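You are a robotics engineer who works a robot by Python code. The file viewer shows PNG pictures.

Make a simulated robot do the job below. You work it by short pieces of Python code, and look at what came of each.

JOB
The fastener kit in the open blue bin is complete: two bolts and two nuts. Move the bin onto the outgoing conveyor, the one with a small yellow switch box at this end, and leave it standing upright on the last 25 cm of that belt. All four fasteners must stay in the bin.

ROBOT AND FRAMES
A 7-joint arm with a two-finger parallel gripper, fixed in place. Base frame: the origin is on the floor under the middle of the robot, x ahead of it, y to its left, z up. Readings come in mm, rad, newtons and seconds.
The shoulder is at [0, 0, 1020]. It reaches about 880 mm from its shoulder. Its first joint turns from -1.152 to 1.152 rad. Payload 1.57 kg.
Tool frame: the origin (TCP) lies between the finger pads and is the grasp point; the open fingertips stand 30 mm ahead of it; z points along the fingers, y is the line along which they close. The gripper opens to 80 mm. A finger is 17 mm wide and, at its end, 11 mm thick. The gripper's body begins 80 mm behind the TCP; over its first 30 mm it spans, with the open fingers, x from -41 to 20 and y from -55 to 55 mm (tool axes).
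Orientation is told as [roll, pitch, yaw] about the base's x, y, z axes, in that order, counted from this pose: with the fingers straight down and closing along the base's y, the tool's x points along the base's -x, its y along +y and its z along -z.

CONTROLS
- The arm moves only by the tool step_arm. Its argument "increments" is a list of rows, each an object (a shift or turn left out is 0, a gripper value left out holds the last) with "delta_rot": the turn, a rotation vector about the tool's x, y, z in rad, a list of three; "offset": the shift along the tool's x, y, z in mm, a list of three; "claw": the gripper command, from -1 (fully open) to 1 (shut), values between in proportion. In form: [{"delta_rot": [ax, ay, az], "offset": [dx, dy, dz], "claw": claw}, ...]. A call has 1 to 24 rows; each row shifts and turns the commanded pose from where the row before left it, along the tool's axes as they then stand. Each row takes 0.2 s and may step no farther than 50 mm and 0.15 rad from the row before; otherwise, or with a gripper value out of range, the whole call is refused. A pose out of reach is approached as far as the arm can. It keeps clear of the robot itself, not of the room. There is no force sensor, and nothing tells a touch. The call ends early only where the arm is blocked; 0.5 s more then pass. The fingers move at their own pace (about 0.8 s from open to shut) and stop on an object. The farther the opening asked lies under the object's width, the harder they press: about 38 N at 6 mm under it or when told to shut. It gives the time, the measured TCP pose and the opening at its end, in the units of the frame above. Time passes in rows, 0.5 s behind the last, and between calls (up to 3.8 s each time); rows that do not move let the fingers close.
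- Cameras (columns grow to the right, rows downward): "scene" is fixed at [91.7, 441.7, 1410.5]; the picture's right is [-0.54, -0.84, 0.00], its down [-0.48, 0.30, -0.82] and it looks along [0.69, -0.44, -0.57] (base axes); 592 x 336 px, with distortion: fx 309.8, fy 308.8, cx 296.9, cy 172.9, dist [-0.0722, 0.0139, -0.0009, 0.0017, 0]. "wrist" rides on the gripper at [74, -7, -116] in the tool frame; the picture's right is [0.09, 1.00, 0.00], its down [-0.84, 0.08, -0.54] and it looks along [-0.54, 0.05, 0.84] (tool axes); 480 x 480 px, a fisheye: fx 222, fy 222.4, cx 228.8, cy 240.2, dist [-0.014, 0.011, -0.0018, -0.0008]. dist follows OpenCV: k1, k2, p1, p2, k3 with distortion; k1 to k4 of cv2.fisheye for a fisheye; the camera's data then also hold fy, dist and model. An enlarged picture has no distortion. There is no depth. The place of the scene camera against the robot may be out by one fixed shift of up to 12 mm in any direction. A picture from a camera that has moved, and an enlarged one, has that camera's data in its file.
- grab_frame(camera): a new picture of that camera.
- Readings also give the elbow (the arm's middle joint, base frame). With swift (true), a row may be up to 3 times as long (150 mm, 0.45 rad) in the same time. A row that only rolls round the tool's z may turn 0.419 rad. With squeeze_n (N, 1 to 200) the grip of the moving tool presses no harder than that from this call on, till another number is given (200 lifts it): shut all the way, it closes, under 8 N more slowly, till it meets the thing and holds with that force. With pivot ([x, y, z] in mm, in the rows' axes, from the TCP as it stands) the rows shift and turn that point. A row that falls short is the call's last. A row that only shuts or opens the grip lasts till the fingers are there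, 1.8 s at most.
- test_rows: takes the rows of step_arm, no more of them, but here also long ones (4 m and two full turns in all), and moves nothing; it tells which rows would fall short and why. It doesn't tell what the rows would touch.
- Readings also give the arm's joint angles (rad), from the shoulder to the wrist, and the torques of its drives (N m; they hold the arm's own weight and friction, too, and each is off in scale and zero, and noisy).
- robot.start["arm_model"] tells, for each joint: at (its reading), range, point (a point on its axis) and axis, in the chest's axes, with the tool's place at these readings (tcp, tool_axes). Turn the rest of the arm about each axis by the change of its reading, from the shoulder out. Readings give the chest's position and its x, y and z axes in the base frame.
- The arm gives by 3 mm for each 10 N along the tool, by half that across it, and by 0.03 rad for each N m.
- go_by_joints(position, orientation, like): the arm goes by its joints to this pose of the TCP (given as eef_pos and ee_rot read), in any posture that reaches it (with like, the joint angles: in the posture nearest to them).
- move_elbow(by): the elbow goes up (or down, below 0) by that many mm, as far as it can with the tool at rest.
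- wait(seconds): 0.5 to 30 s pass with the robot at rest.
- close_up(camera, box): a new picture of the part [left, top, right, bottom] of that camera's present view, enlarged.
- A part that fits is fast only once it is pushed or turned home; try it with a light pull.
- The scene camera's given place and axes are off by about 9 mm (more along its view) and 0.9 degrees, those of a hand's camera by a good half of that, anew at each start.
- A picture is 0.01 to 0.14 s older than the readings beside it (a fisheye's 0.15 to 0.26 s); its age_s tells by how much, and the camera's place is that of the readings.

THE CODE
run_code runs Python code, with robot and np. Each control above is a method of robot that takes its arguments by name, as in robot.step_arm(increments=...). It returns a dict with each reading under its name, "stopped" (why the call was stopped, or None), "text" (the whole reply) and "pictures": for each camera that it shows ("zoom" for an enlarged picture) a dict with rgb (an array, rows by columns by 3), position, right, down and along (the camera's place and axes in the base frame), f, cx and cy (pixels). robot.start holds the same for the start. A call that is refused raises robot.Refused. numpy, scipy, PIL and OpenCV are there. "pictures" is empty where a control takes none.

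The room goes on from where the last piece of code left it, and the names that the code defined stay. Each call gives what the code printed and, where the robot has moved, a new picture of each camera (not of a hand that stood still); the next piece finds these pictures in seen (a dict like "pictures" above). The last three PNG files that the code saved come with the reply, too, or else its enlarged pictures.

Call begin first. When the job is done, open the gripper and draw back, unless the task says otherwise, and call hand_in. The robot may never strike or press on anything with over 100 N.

Request:
begin()

```text
The code runs in /workdir/runs/start0.
time_s: 0.0
eef_pos: [439.8, -57.6, 1178.8]
ee_rot: [0.001, 0.0, 0.0]
finger_gap: 80.0
joint angles: [0.131, 0.398, -0.093, 1.218, 0.0, 1.618, -0.131]
joint torques: [0.18, -8.77, -6.57, -4.61, -0.15, 0.01, 0.01]
elbow: [151.1, -19.5, 1356.6]
chest position: [-0.7, 1.1, 1019.6]
chest axes: [[1.0, 0.0, 0.0], [0.0, 1.0, 0.0], [0.0, 0.0, 1.0]]
at 0 s; pictures: scene, wrist
```

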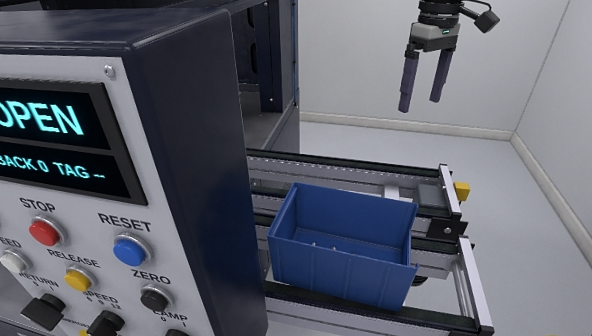

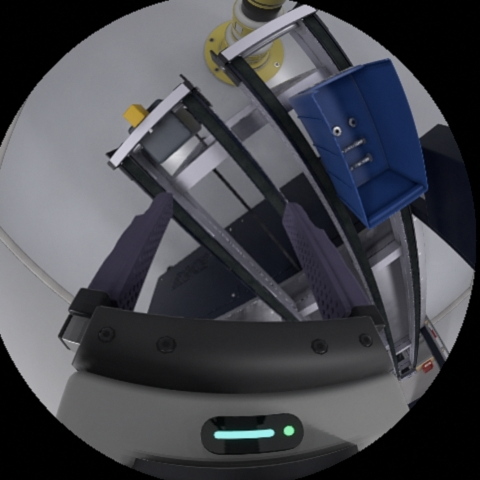

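```python
import cv2, json
from PIL import Image
s=robot.start
print(s.keys())
print(s['text'])
print(s['arm_model'])
for k,p in s['pictures'].items():
    print(k,{a:b for a,b in p.items() if a!='rgb'})
    Image.fromarray(p['rgb']).resize((p['rgb'].shape[1]*3,p['rgb'].shape[0]*3),Image.LANCZOS).save(k+'_0.png')
```

```text
dict_keys(['stopped', 'text', 'time_s', 'eef_pos', 'ee_rot', 'finger_gap', 'joint angles', 'joint torques', 'elbow', 'chest position', 'chest axes', 'pictures', 'arm_model'])
time_s: 0.0
eef_pos: [439.8, -57.6, 1178.8]
ee_rot: [0.001, 0.0, 0.0]
finger_gap: 80.0
joint angles: [0.131, 0.398, -0.093, 1.218, 0.0, 1.618, -0.131]
joint torques: [0.18, -8.77, -6.57, -4.61, -0.15, 0.01, 0.01]
elbow: [151.1, -19.5, 1356.6]
chest position: [-0.7, 1.1, 1019.6]
chest axes: [[1.0, 0.0, 0.0], [0.0, 1.0, 0.0], [0.0, 0.0, 1.0]]
{'at': [0.13142, 0.39881, -0.0932, 1.21737, -0.00017, 1.61862, -0.13142], 'range': [[-1.11701, 1.11701], [-1.46608, 2.05949], [-0.45379, 1.65806], [0.03491, 2.56563], [-2.86234, 2.86234], [-2.00713, 2.00713], [-3.00197, 3.00197]], 'point': [[0.0, 0.0, -118.0], [0.0, 0.0, 0.0], [71.1, -9.4, 170.3], [153.3, -20.3, 337.9], [244.0, -32.3, 371.0], [439.6, -58.1, 380.4], [439.6, -58.1, 314.4]], 'axis': [[0.0, 0.0, -1.0], [0.131, 0.9914, 0.0], [0.131, 0.9914, 0.0], [0.131, 0.9914, 0.0], [0.9902, -0.1309, 0.0478], [0.131, 0.9914, -0.0001], [0.0, -0.0001, -1.0]], 'slides': [False, False, False, False, False, False, False], 'tcp': [439.6, -58.1, 159.4], 'tool_axes': [[-1.0, 0.0, 0.0], [0.0, 1.0, -0.0001], [0.0, -0.0001, -1.0]]}
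scene {'position': array([  91.7,  441.7, 1410.5]), 'right': array([-0.5363, -0.844 ,  0.    ]), 'down': array([-0.4791,  0.3044, -0.8233]), 'along': array([ 0.6949, -0.4415, -0.5676]), 'f': 309.8, 'cx': 296.9, 'cy': 172.9, 'fy': 308.8, 'dist': array([-0.0722,  0.0139, -0.0009,  0.0017,  0.    ]), 'model': 'radial', 'age_s': 0.096}
wrist {'position': array([ 366.5,  -64.5, 1293.6]), 'right': array([-9.290e-02,  9.956e-01, -4.000e-04]), 'down': array([0.8373, 0.0784, 0.541 ]), 'along': array([ 0.5387,  0.05  , -0.841 ]), 'f': 222.0, 'cx': 228.8, 'cy': 240.2, 'fy': 222.4, 'dist': array([-0.014 ,  0.011 , -0.0018, -0.0008]), 'model': 'fisheye', 'age_s': 0.253}
at 0 s; pictures: scene_0.png, wrist_0.png
```

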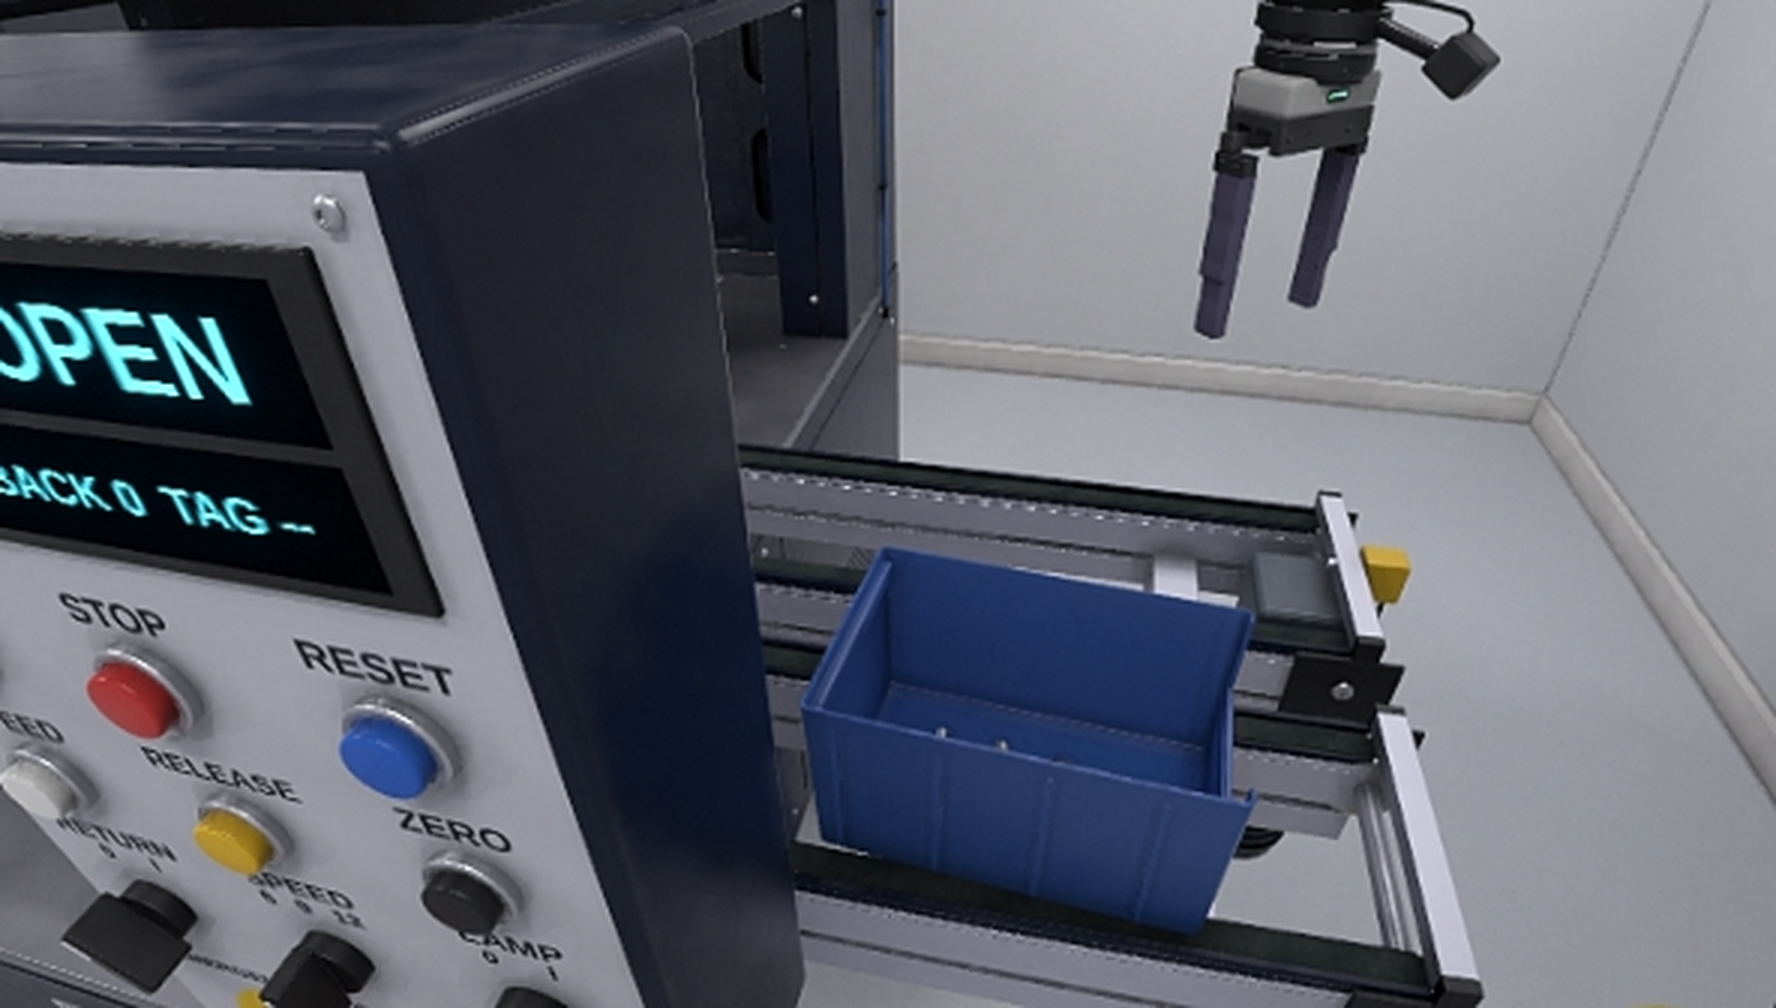

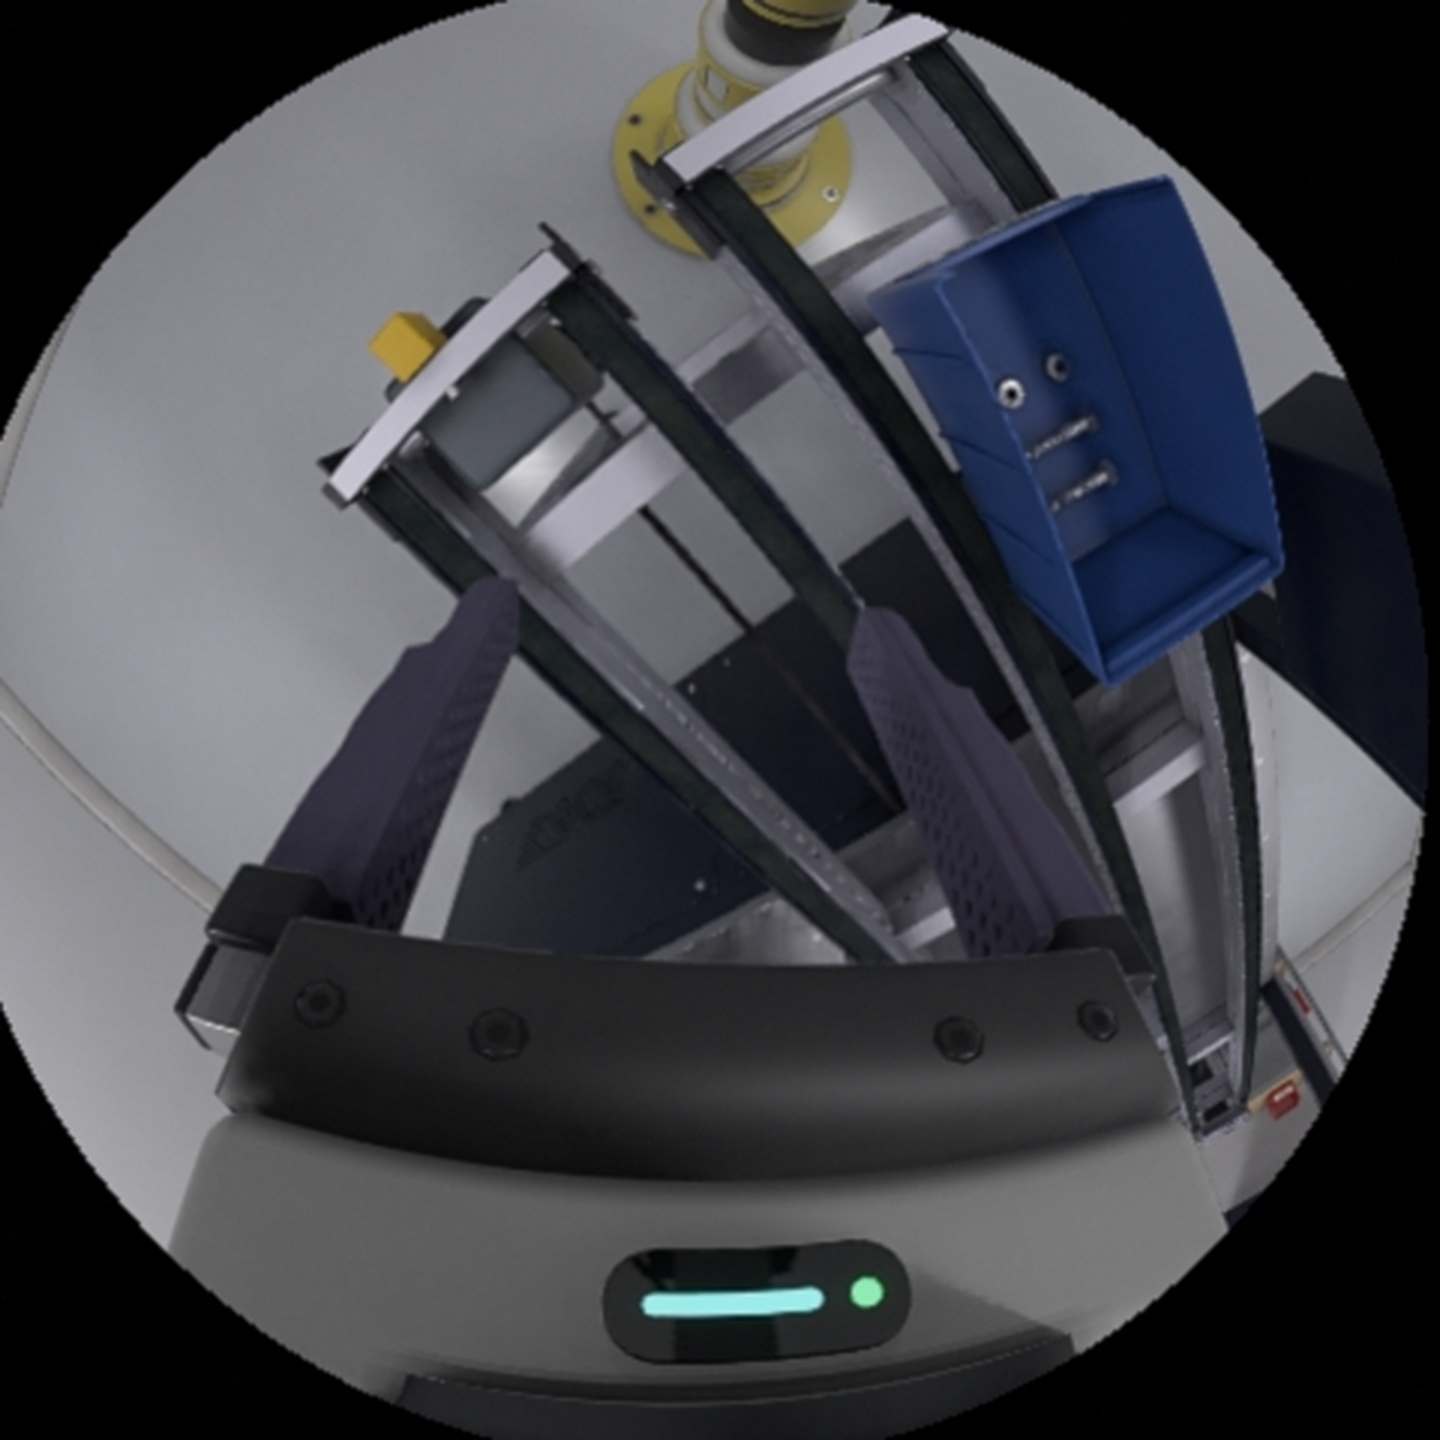

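```python
from scipy.spatial.transform import Rotation as Rot
np.set_printoptions(precision=3,suppress=True)
def ray(p,u,v):
    K=np.array([[p['f'],0,p['cx']],[0,p.get('fy',p['f']),p['cy']],[0,0,1.]])
    m=p.get('model')
    if m=='fisheye':
        x=(u-p['cx'])/p['f']; y=(v-p['cy'])/p['fy']; td=np.hypot(x,y); k=p['dist']; t=td
        for i in range(20):
            t=td/(1+k[0]*t**2+k[1]*t**4+k[2]*t**6+k[3]*t**8)
        d=np.array([np.sin(t)*x/td,np.sin(t)*y/td,np.cos(t)])
    elif m=='radial':
        q=cv2.undistortPoints(np.array([[[u,v]]],float),K,np.array(p['dist']))[0,0]
        d=np.array([q[0],q[1],1])
    else:
        d=np.array([(u-p['cx'])/p['f'],(v-p['cy'])/p.get('fy',p['f']),1])
    w=d[0]*np.array(p['right'])+d[1]*np.array(p['down'])+d[2]*np.array(p['along'])
    return np.array(p['position'],float),w/np.linalg.norm(w)
def proj(p,P):
    P=np.atleast_2d(np.array(P,float))-p['position']
    c=np.stack([P@p['right'],P@p['down'],P@p['along']],1)
    m=p.get('model')
    if m=='fisheye':
        r=np.hypot(c[:,0],c[:,1]); t=np.arctan2(r,c[:,2]); k=p['dist']
        td=t*(1+k[0]*t**2+k[1]*t**4+k[2]*t**6+k[3]*t**8)
        x=c[:,0]/r*td; y=c[:,1]/r*td
    else:
        x=c[:,0]/c[:,2]; y=c[:,1]/c[:,2]
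        if m=='radial':
            k1,k2,p1,p2,k3=p['dist']; r2=x*x+y*y; g=1+k1*r2+k2*r2**2+k3*r2**3
            x,y=x*g+2*p1*x*y+p2*(r2+2*x*x), y*g+p1*(r2+2*y*y)+2*p2*x*y
    return np.stack([x*p['f']+p['cx'],y*p.get('fy',p['f'])+p['cy']],1)
def tri(rays):
    A=np.zeros((3,3));b=np.zeros(3)
    for o,d in rays:
        M=np.eye(3)-np.outer(d,d);A+=M;b+=M@o
    X=np.linalg.solve(A,b)
    return X,[round(float(np.linalg.norm(np.cross(X-o,d))),1) for o,d in rays]
def onz(r,z):
    o,d=r; return o+d*(z-o[2])/d[2]
S0=s['pictures']['scene'];W0=s['pictures']['wrist']
def r3(p,u,v,k=3): return ray(p,(u+.5)/k-.5,(v+.5)/k-.5)
pts={'bin back far':((885,550),(1108,685)),'bin back near':((804,708),(1283,568)),'bin front near':((1254,795),(1170,178)),'bin front far':((1254,614),(940,280)),
'out bar far':((1320,493),(350,500)),'out bar near':((1383,640),(550,250)),'in bar far':((1403,710),(664,160)),'in bar near':((1478,982),(925,14)),'yellow':((1388,558),(395,342))}
for k,(a,b) in pts.items():
    print(k,*tri([r3(S0,*a),r3(W0,*b)]))
```

```text
bin back far [ 502.65   175.614 1036.123] [13.4, 13.4]
bin back near [ 412.15   285.67  1030.322] [11.5, 11.5]
bin front near [ 243.418  128.671 1038.317] [2.7, 2.7]
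bin front far [ 330.645   25.613 1046.373] [3.9, 3.9]
out bar far [ 452.043 -230.393  979.133] [4.1, 4.1]
out bar near [ 322.437 -134.942  954.397] [0.1, 0.1]
in bar far [272.128 -84.459 953.073] [0.2, 0.2]
in bar near [138.358  40.474 930.021] [3.0, 3.0]
yellow [ 369.39  -206.127  971.707] [1.9, 1.9]
at 0 s; pictures: none, as the robot has not moved
```

```python
a=robot.close_up(camera='scene',box=[240,140,500,336])
print(a['text']); z1=a['pictures']['zoom']; print({k:v for k,v in z1.items() if k!='rgb'},z1['rgb'].shape)
b=robot.close_up(camera='wrist',box=[270,50,440,240]); z2=b['pictures']['zoom']
c=robot.close_up(camera='wrist',box=[90,50,260,220]); z3=c['pictures']['zoom']
```

```text
1.63 times; it has an f, cx and cy of its own
{'position': array([  91.7,  441.7, 1410.5]), 'right': array([-0.536, -0.844,  0.   ]), 'down': array([-0.479,  0.304, -0.823]), 'along': array([ 0.695, -0.442, -0.568]), 'f': 504.0, 'cx': 170.5, 'cy': 55.0, 'age_s': 0.096} (335, 592, 3)
at 0 s; pictures: 002_zoom.png, 003_zoom.png, 004_zoom.png
```

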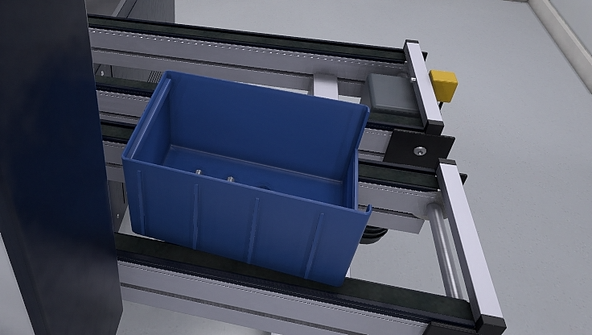

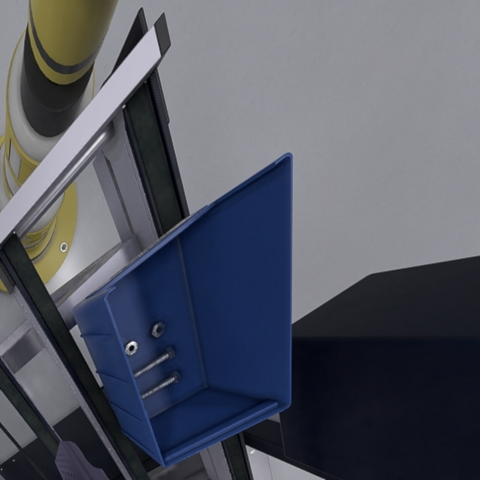

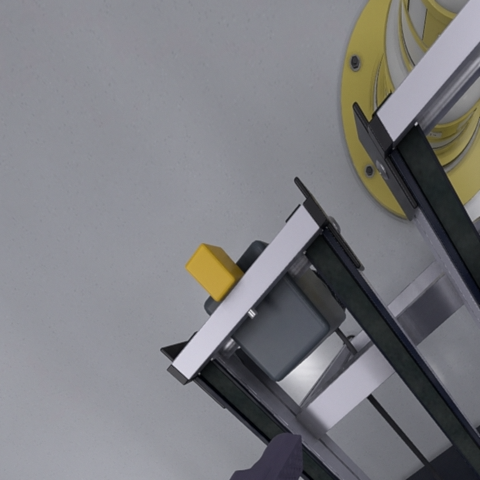

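```python
R0=np.diag([-1.,1,-1])
def Rof(rpy): return Rot.from_euler('xyz',rpy).as_matrix()@R0
last=s
views=[]
def rows_to(P0,Ra,P1,Rb,step=25,rstep=0.1,claw=None,ease=True):
    P0=np.array(P0,float);P1=np.array(P1,float)
    rv=Rot.from_matrix(Ra.T@Rb).as_rotvec()
    n=max(1,int(np.ceil(max(np.linalg.norm(P1-P0)/step,np.linalg.norm(rv)/rstep))))
    if ease and n>=2:
        n=int(np.ceil(n*1.5)); t=np.linspace(0,1,n+1); t=t*t*(3-2*t)
    else: t=np.linspace(0,1,n+1)
    rows=[]
    for i in range(n):
        Ri=Ra@Rot.from_rotvec(rv*t[i]).as_matrix()
        r={'offset':[float(x) for x in Ri.T@((P1-P0)*(t[i+1]-t[i]))],'delta_rot':[float(x) for x in rv*(t[i+1]-t[i])]}
        if claw is not None: r['claw']=claw
        rows.append(r)
    return rows
def show(r):
    print('t',r['time_s'],'pos',r['eef_pos'],'rot',r['ee_rot'],'gap',r['finger_gap'],'stop',r['stopped'])
    print('  q',r['joint angles'],'tau',r['joint torques'],'elbow',r['elbow'])
def move(P,rpy,step=25,rstep=0.1,claw=None,test=True,**kw):
    global last
    rows=rows_to(last['eef_pos'],Rof(last['ee_rot']),P,Rof(rpy),step,rstep,claw)
    for i in range(0,len(rows),24):
        if test: print('test:',robot.test_rows(increments=rows[i:i+24])['text'][:300])
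        last=robot.step_arm(increments=rows[i:i+24],**kw)
        show(last)
        if last['stopped']: print(last['text']); break
    return last
def snap(name,k=3):
    p=robot.grab_frame(camera='wrist')['pictures']['wrist']
    views.append(p)
    Image.fromarray(p['rgb']).resize((480*k,480*k),Image.LANCZOS).save(name+'.png')
    print('view',len(views)-1,p['position'])
    return p
r=move([430,-40,1190],[0,0,0.75])
print(r['text'])
V1=snap('v1')
```

```text
test: every row is in reach
t 2.8 pos [430.4, -40.4, 1190.5] rot [-0.001, 0.001, 0.75] gap 80.0 stop None
  q [0.093, 0.363, -0.089, 1.227, -0.002, 1.637, -0.843] tau [-0.03, -8.92, -6.77, -4.53, -0.15, 0.11, -0.02] elbow [143.1, -14.3, 1361.7]
time_s: 2.8
eef_pos: [430.4, -40.4, 1190.5]
ee_rot: [-0.001, 0.001, 0.75]
finger_gap: 80.0
joint angles: [0.093, 0.363, -0.089, 1.227, -0.002, 1.637, -0.843]
joint torques: [-0.03, -8.92, -6.77, -4.53, -0.15, 0.11, -0.02]
elbow: [143.1, -14.3, 1361.7]
joints allow a turn about the tool's z of: [3.84, -2.094]
chest position: [-0.7, 1.1, 1019.6]
chest axes: [[1.0, 0.0, 0.0], [0.0, 1.0, 0.0], [0.0, 0.0, 1.0]]
view 0 [ 381.1  -95.1 1305.7]
at 3 s; pictures: scene, wrist, v1.png
```

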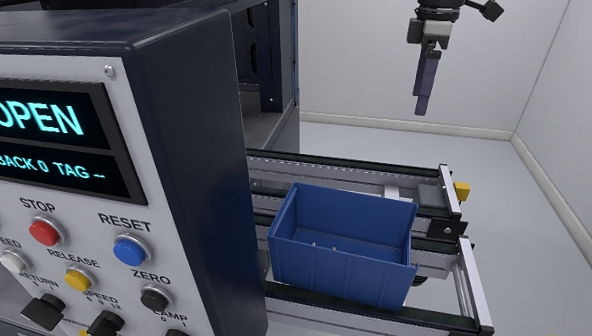

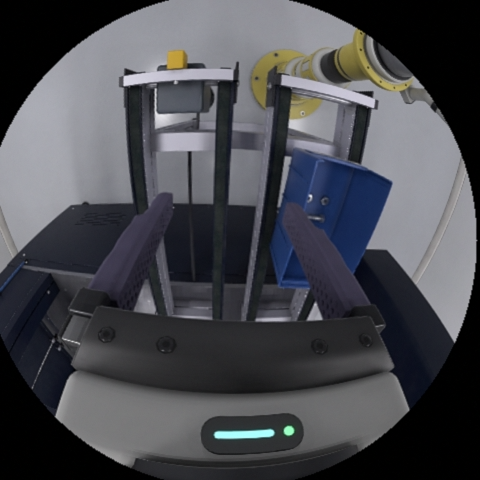

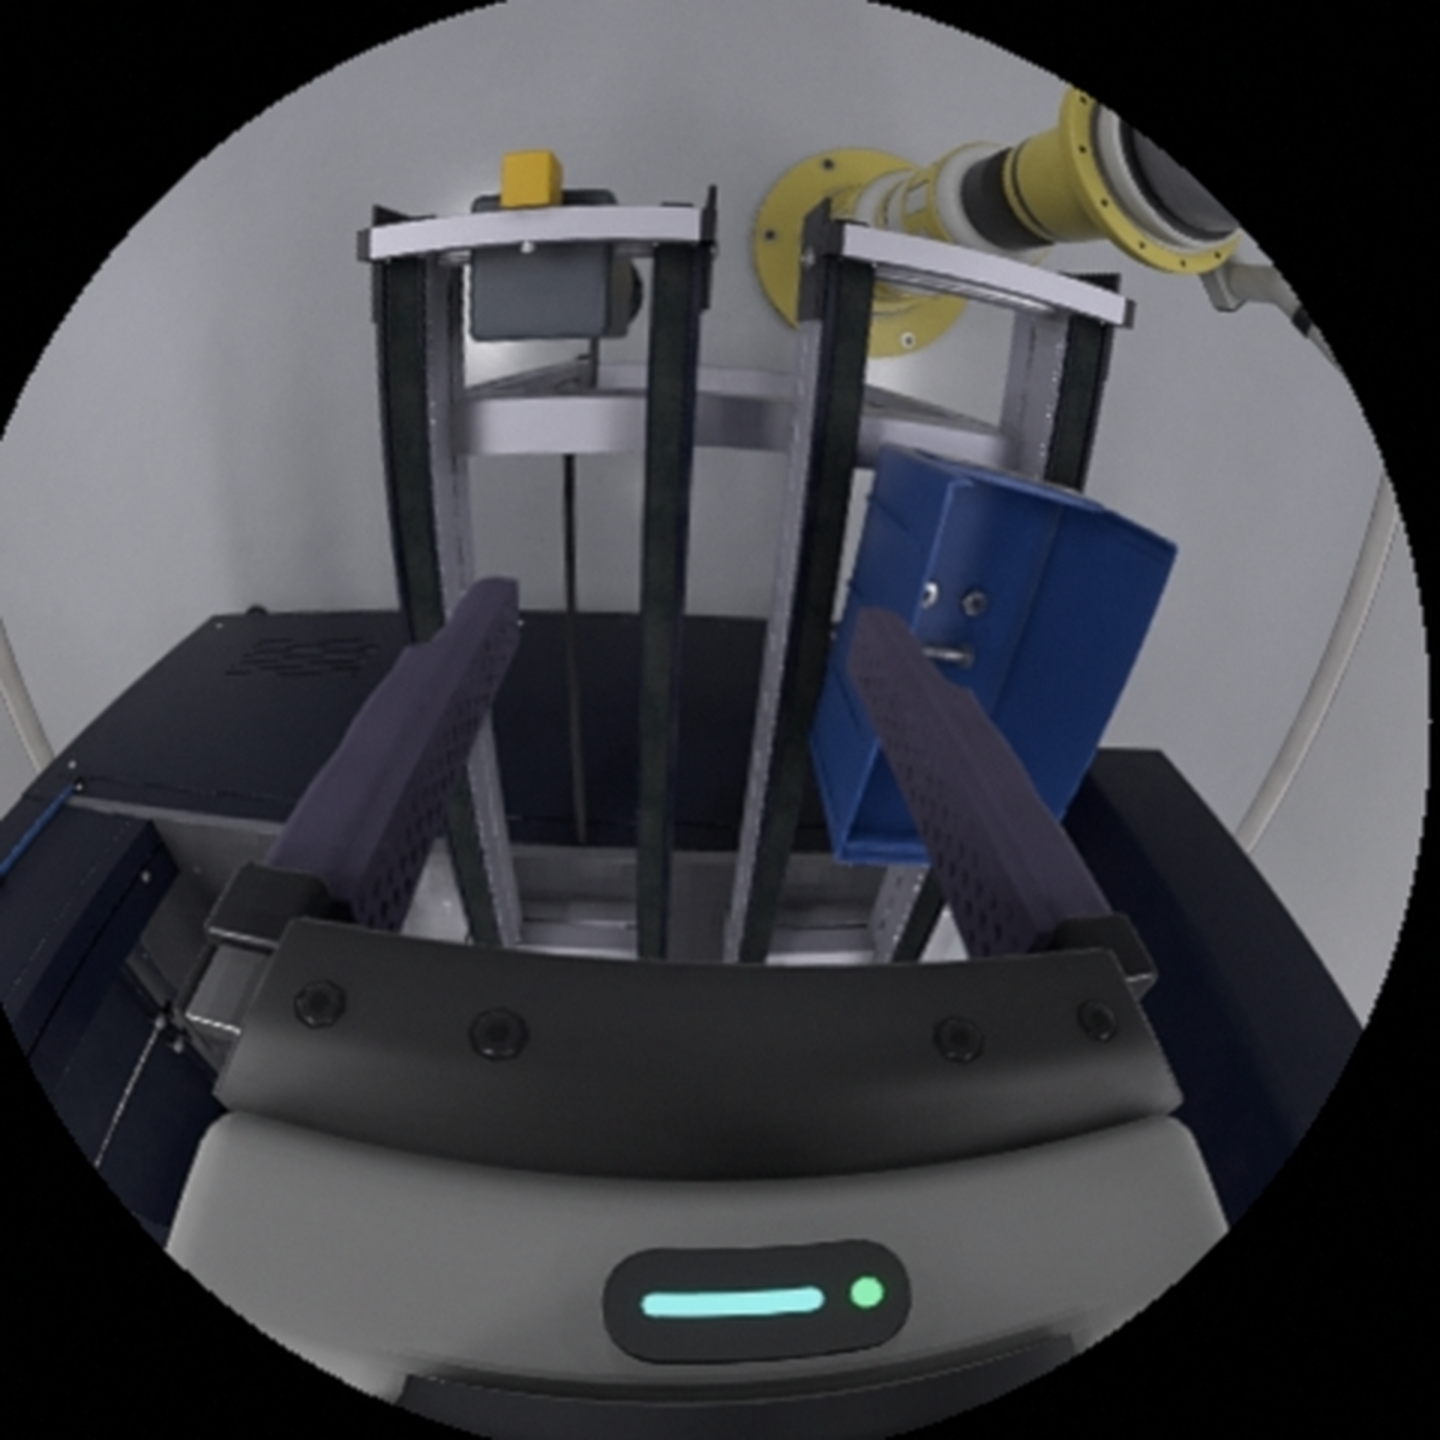

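```python
print('panel corner',*tri([r3(W0,1320,374),r3(V1,1160,750)]))
print('panel top front corner ray (scene)', r3(S0,395,145))
for nm,uv in {'top back':(685,30),'bottom':(803,975)}.items():
    o,d=r3(S0,*uv); print(nm,[ (o+d*t).round() for t in (250,300,350,400,450)])
print('machine foot corner',onz(r3(V1,215,617),0),onz(r3(W0,480,830),0))
print('machine table corner',*tri([r3(V1,70,797),r3(S0,895,300)]))
pts={'bin back far':((885,550),(1108,685),(838,862)),'bin front near':((1254,795),(1170,178),(1176,545)),'bin front far':((1254,614),(940,280),(955,482)),
'out bar far':((1320,493),(350,500),(372,260)),'out bar near':((1383,640),(550,250),(700,208)),'in bar far':((1403,710),(664,160),(843,223)),'in bar near':((1478,982),(925,14),(1125,297))}
for k,(a,b,c) in pts.items():
    print(k,*tri([r3(S0,*a),r3(W0,*b),r3(V1,*c)]))
```

```text
panel corner [216.295 566.85  776.738] [3.3, 3.3]
panel top front corner ray (scene) (array([  91.7,  441.7, 1410.5]), array([ 0.979, -0.084, -0.184]))
top back [array([ 324.,  353., 1384.]), array([ 370.,  335., 1379.]), array([ 417.,  317., 1374.]), array([ 463.,  299., 1368.]), array([ 509.,  281., 1363.])]
bottom [array([ 205.,  396., 1192.]), array([ 227.,  387., 1149.]), array([ 250.,  377., 1105.]), array([ 272.,  368., 1061.]), array([ 295.,  359., 1018.])]
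machine foot corner [1635.034 -510.969    0.   ] [1594.613 -514.738    0.   ]
machine table corner [1317.218 -346.579  837.252] [8.1, 8.1]
bin back far [ 502.176  173.907 1033.103] [16.1, 10.8, 5.8]
bin front near [ 243.028  125.543 1035.552] [4.4, 3.9, 5.1]
bin front far [ 331.771   21.897 1043.068] [4.9, 5.6, 5.0]
out bar far [ 457.073 -239.626  972.414] [4.1, 7.0, 5.0]
out bar near [ 325.082 -141.196  948.742] [0.5, 6.1, 5.8]
in bar far [273.837 -89.878 947.922] [0.5, 6.0, 5.8]
in bar near [138.361  37.926 927.019] [2.8, 4.7, 3.4]
at 3 s; pictures: none, as the robot has not moved
```

```python
r=move([430,125,1190],[0,0,0.75])
V2=snap('v2')
```

```text
test: every row is in reach
t 5.2 pos [428.8, 125.2, 1189.5] rot [-0.005, 0.001, 0.749] gap 80.0 stop None
  q [-0.286, 0.41, -0.082, 1.152, -0.003, 1.662, -0.463] tau [0.34, -9.0, -6.84, -4.51, -0.05, -0.02, -0.01] elbow [154.7, 46.6, 1353.2]
view 1 [ 379.9   71.8 1305.2]
at 5 s; pictures: scene, wrist, v2.png
```

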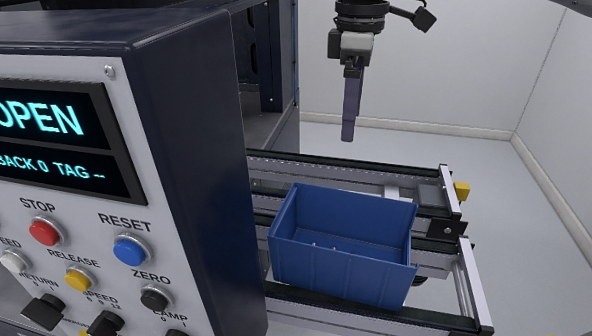

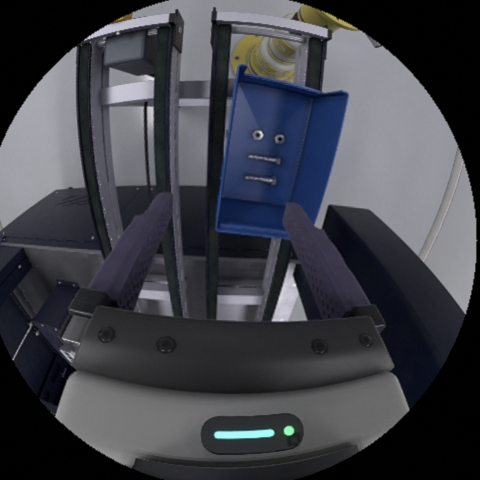

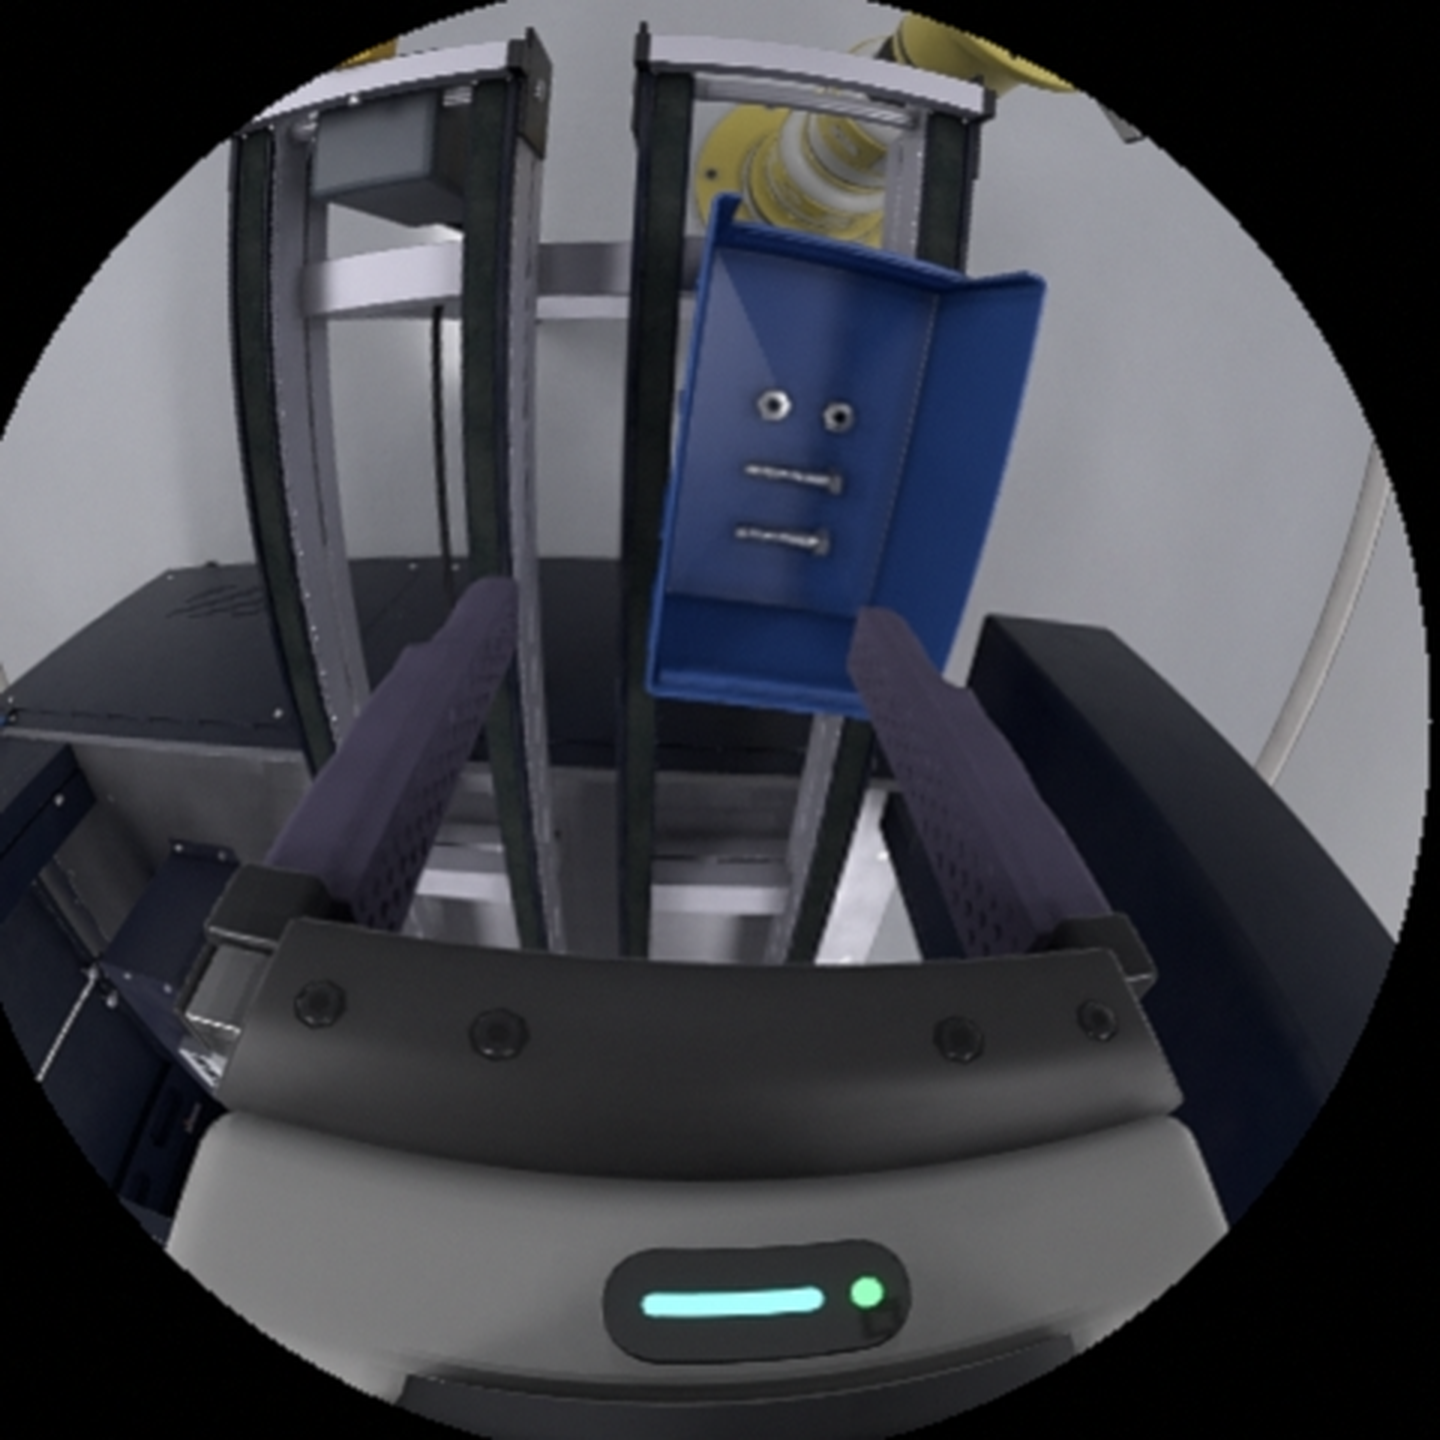

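```python
Z={}
def zoom(name,box,cam='wrist',k=2):
    p=robot.close_up(camera=cam,box=box)['pictures']['zoom']
    p['tcp']=np.array(last['eef_pos']);p['R']=Rof(last['ee_rot']);p['cam']=cam
    Z[name]=p
    h,w=p['rgb'].shape[:2]
    Image.fromarray(p['rgb']).resize((w*k,h*k),Image.LANCZOS).save(name+'.png')
    print(name,p['f'],p['cx'],p['cy'],p['along'],p['rgb'].shape)
    return p
zoom('a1',[200,60,370,250]);zoom('a2',[190,0,350,130]);zoom('a3',[60,0,220,140])
```

```text
a1 348.2 88.1 462.0 [ 0.363  0.402 -0.841] (480, 480, 3)
a2 195.2 61.1 418.5 [ 0.363  0.402 -0.841] (480, 480, 3)
a3 228.3 489.5 489.5 [ 0.363  0.402 -0.841] (480, 480, 3)
at 5 s; pictures: a1.png, a2.png, a3.png
```

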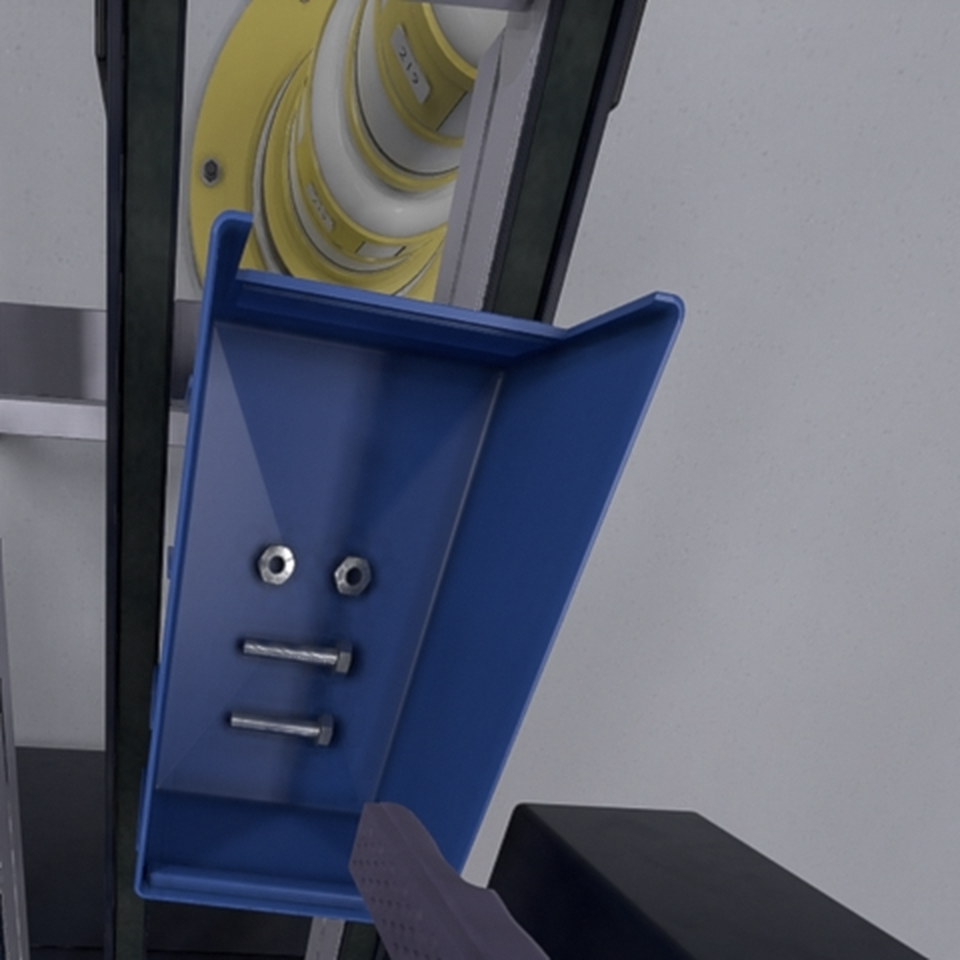

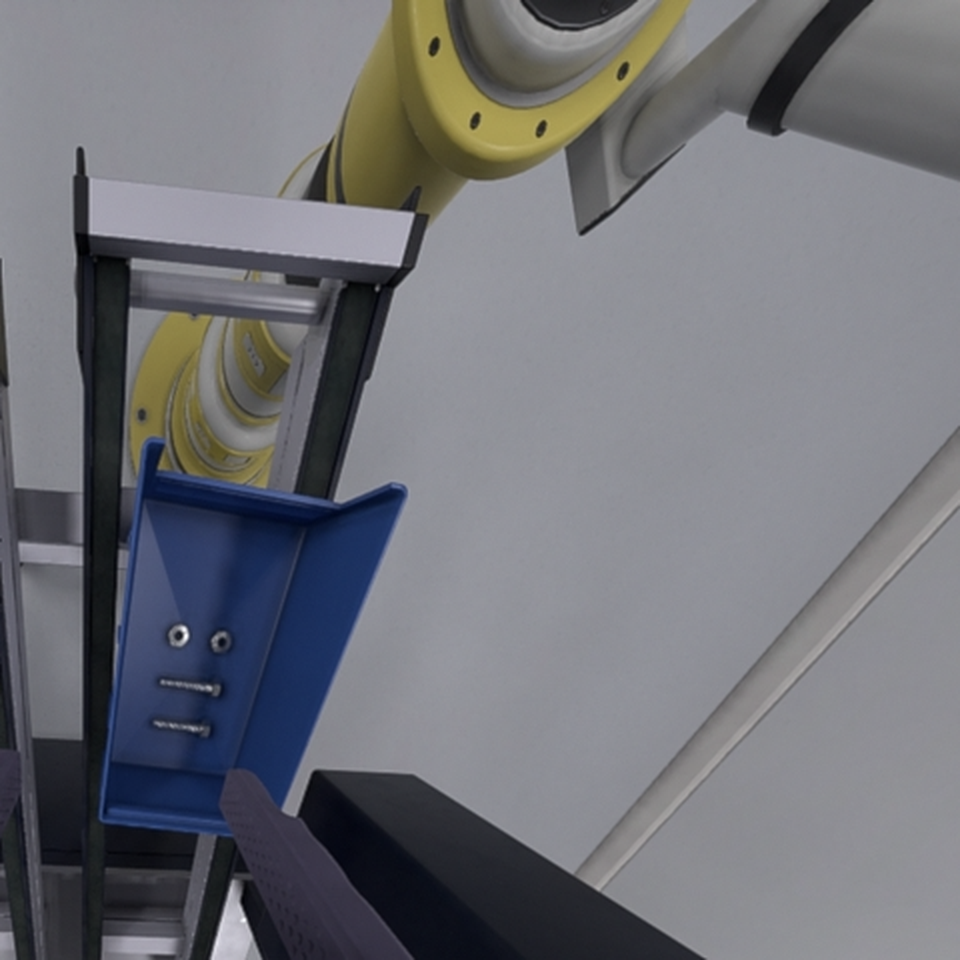

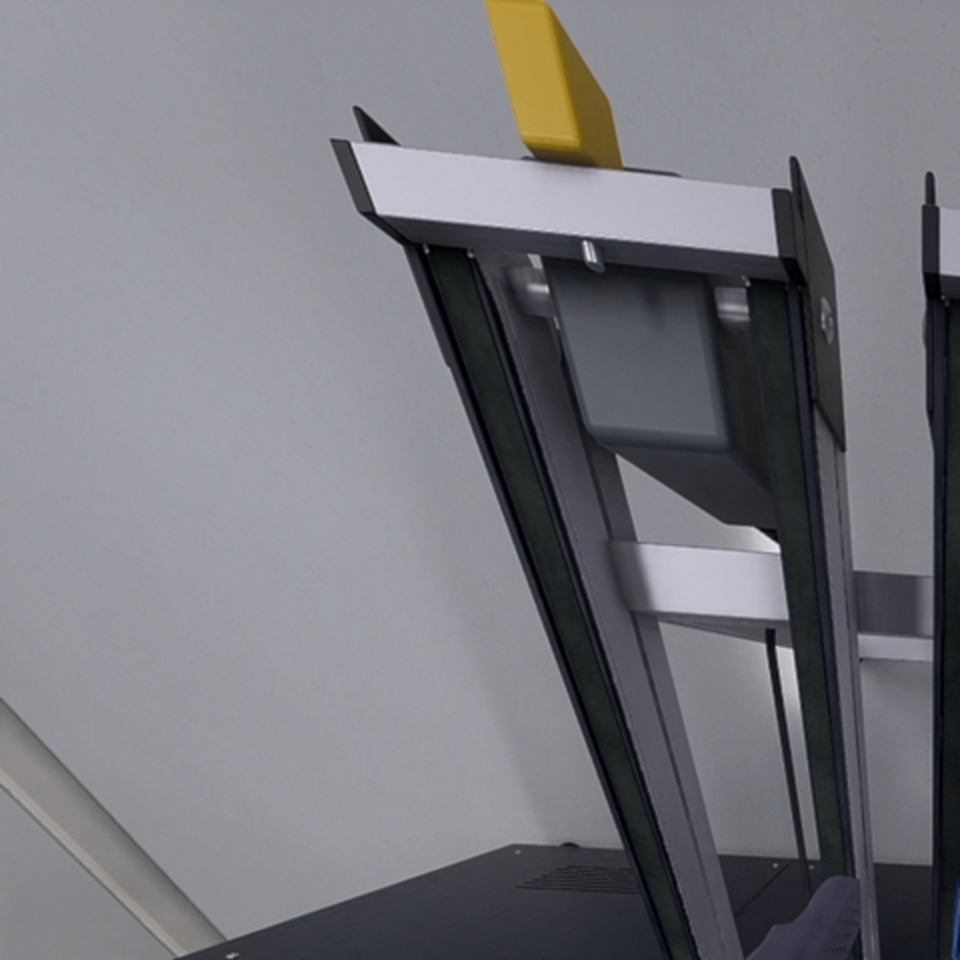

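```python
r=move([345,95,1160],[0,0,0.75])
V3=snap('v3',2)
zoom('b1',[130,90,350,310]);zoom('b2',[40,40,220,220])
```

```text
test: every row is in reach
t 6.9 pos [344.1, 94.5, 1160.8] rot [0.006, 0.0, 0.75] gap 80.0 stop None
  q [-0.265, 0.098, 0.012, 1.567, 0.005, 1.466, -0.485] tau [-0.35, -6.47, -5.78, -4.37, -0.18, 0.1, 0.05] elbow [64.7, 15.7, 1383.0]
view 2 [ 296.7   40.1 1276.5]
b1 360.5 209.4 341.2 [ 0.357  0.408 -0.84 ] (480, 480, 3)
b2 228.0 488.9 488.9 [ 0.357  0.408 -0.84 ] (480, 480, 3)
at 7 s; pictures: scene, wrist, v3.png, b1.png, b2.png
```

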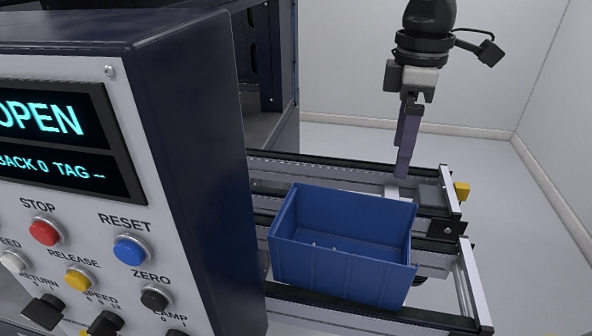

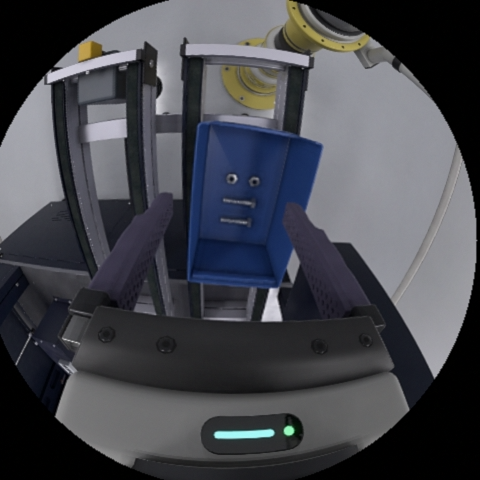

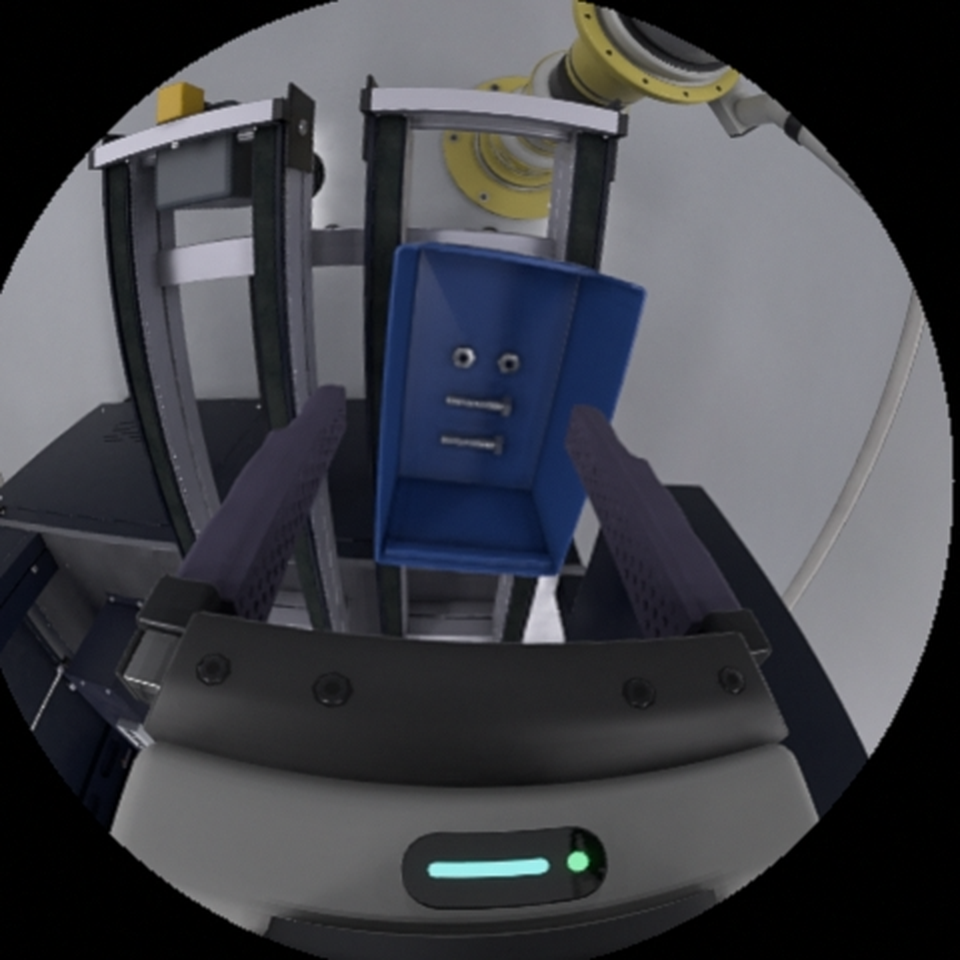

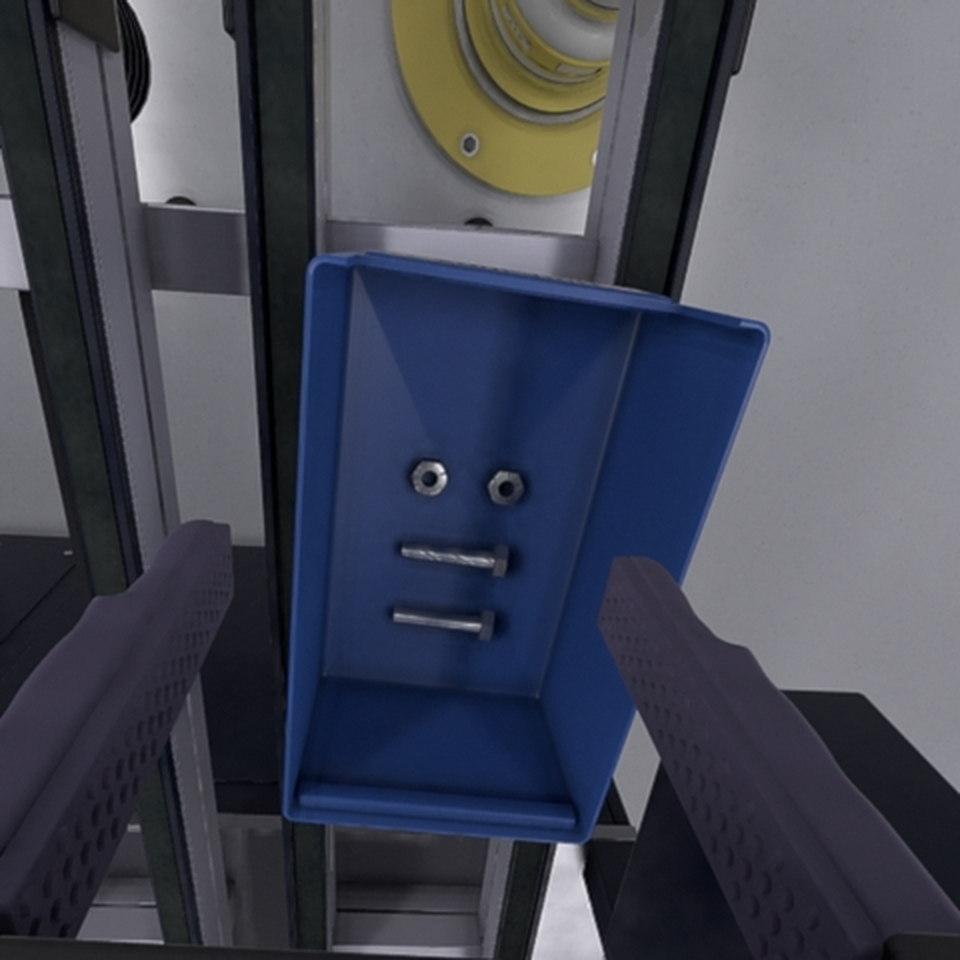

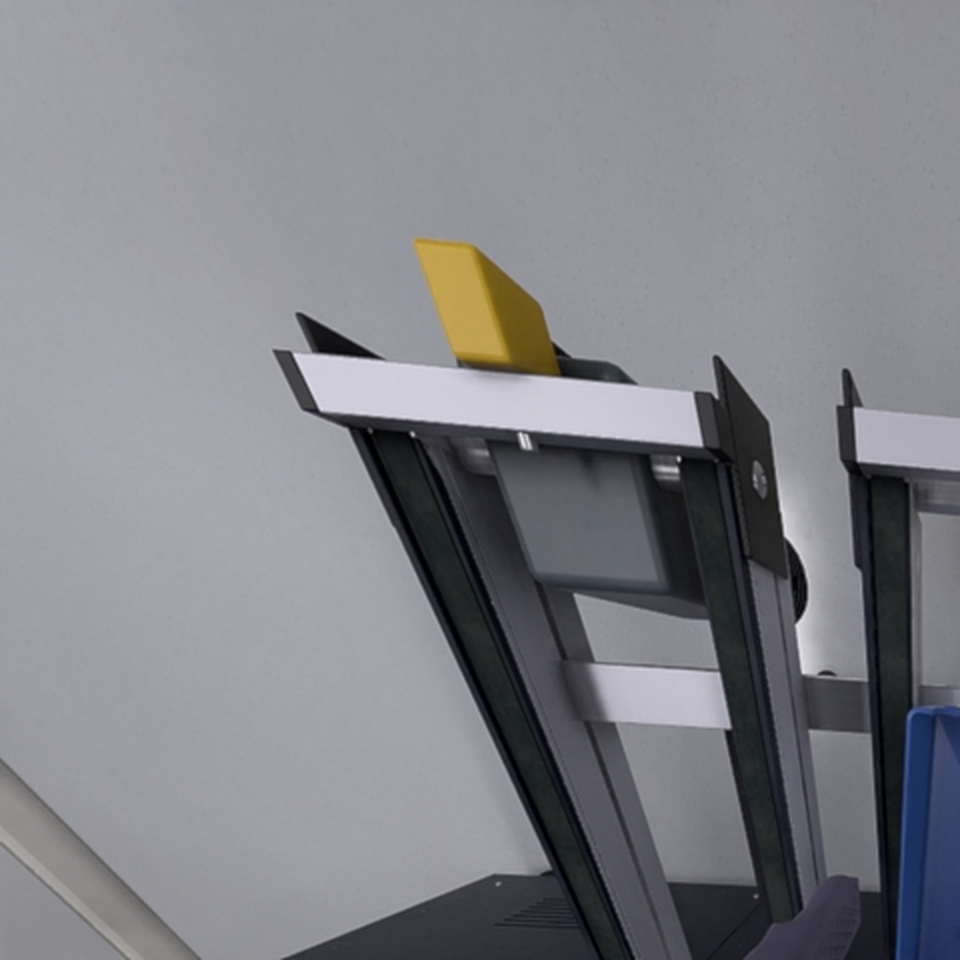

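```python
r=move([440,-135,1160],[0,0,0.75])
V4=snap('v4',2)
zoom('c1',[140,90,340,290]);zoom('c2',[280,130,440,320])
```

```text
test: every row is in reach
t 10.3 pos [441.8, -134.9, 1161.5] rot [0.001, -0.005, 0.75] gap 80.0 stop None
  q [0.298, 0.422, -0.033, 1.164, 0.003, 1.588, -1.049] tau [0.03, -9.74, -7.08, -4.26, -0.21, -0.07, 0.06] elbow [162.6, -51.6, 1348.1]
view 3 [ 392.8 -191.  1276.2]
c1 405.2 207.7 372.6 [ 0.362  0.407 -0.839] (480, 480, 3)
c2 333.4 -75.1 287.2 [ 0.362  0.407 -0.839] (480, 480, 3)
at 10 s; pictures: scene, wrist, v4.png, c1.png, c2.png
```

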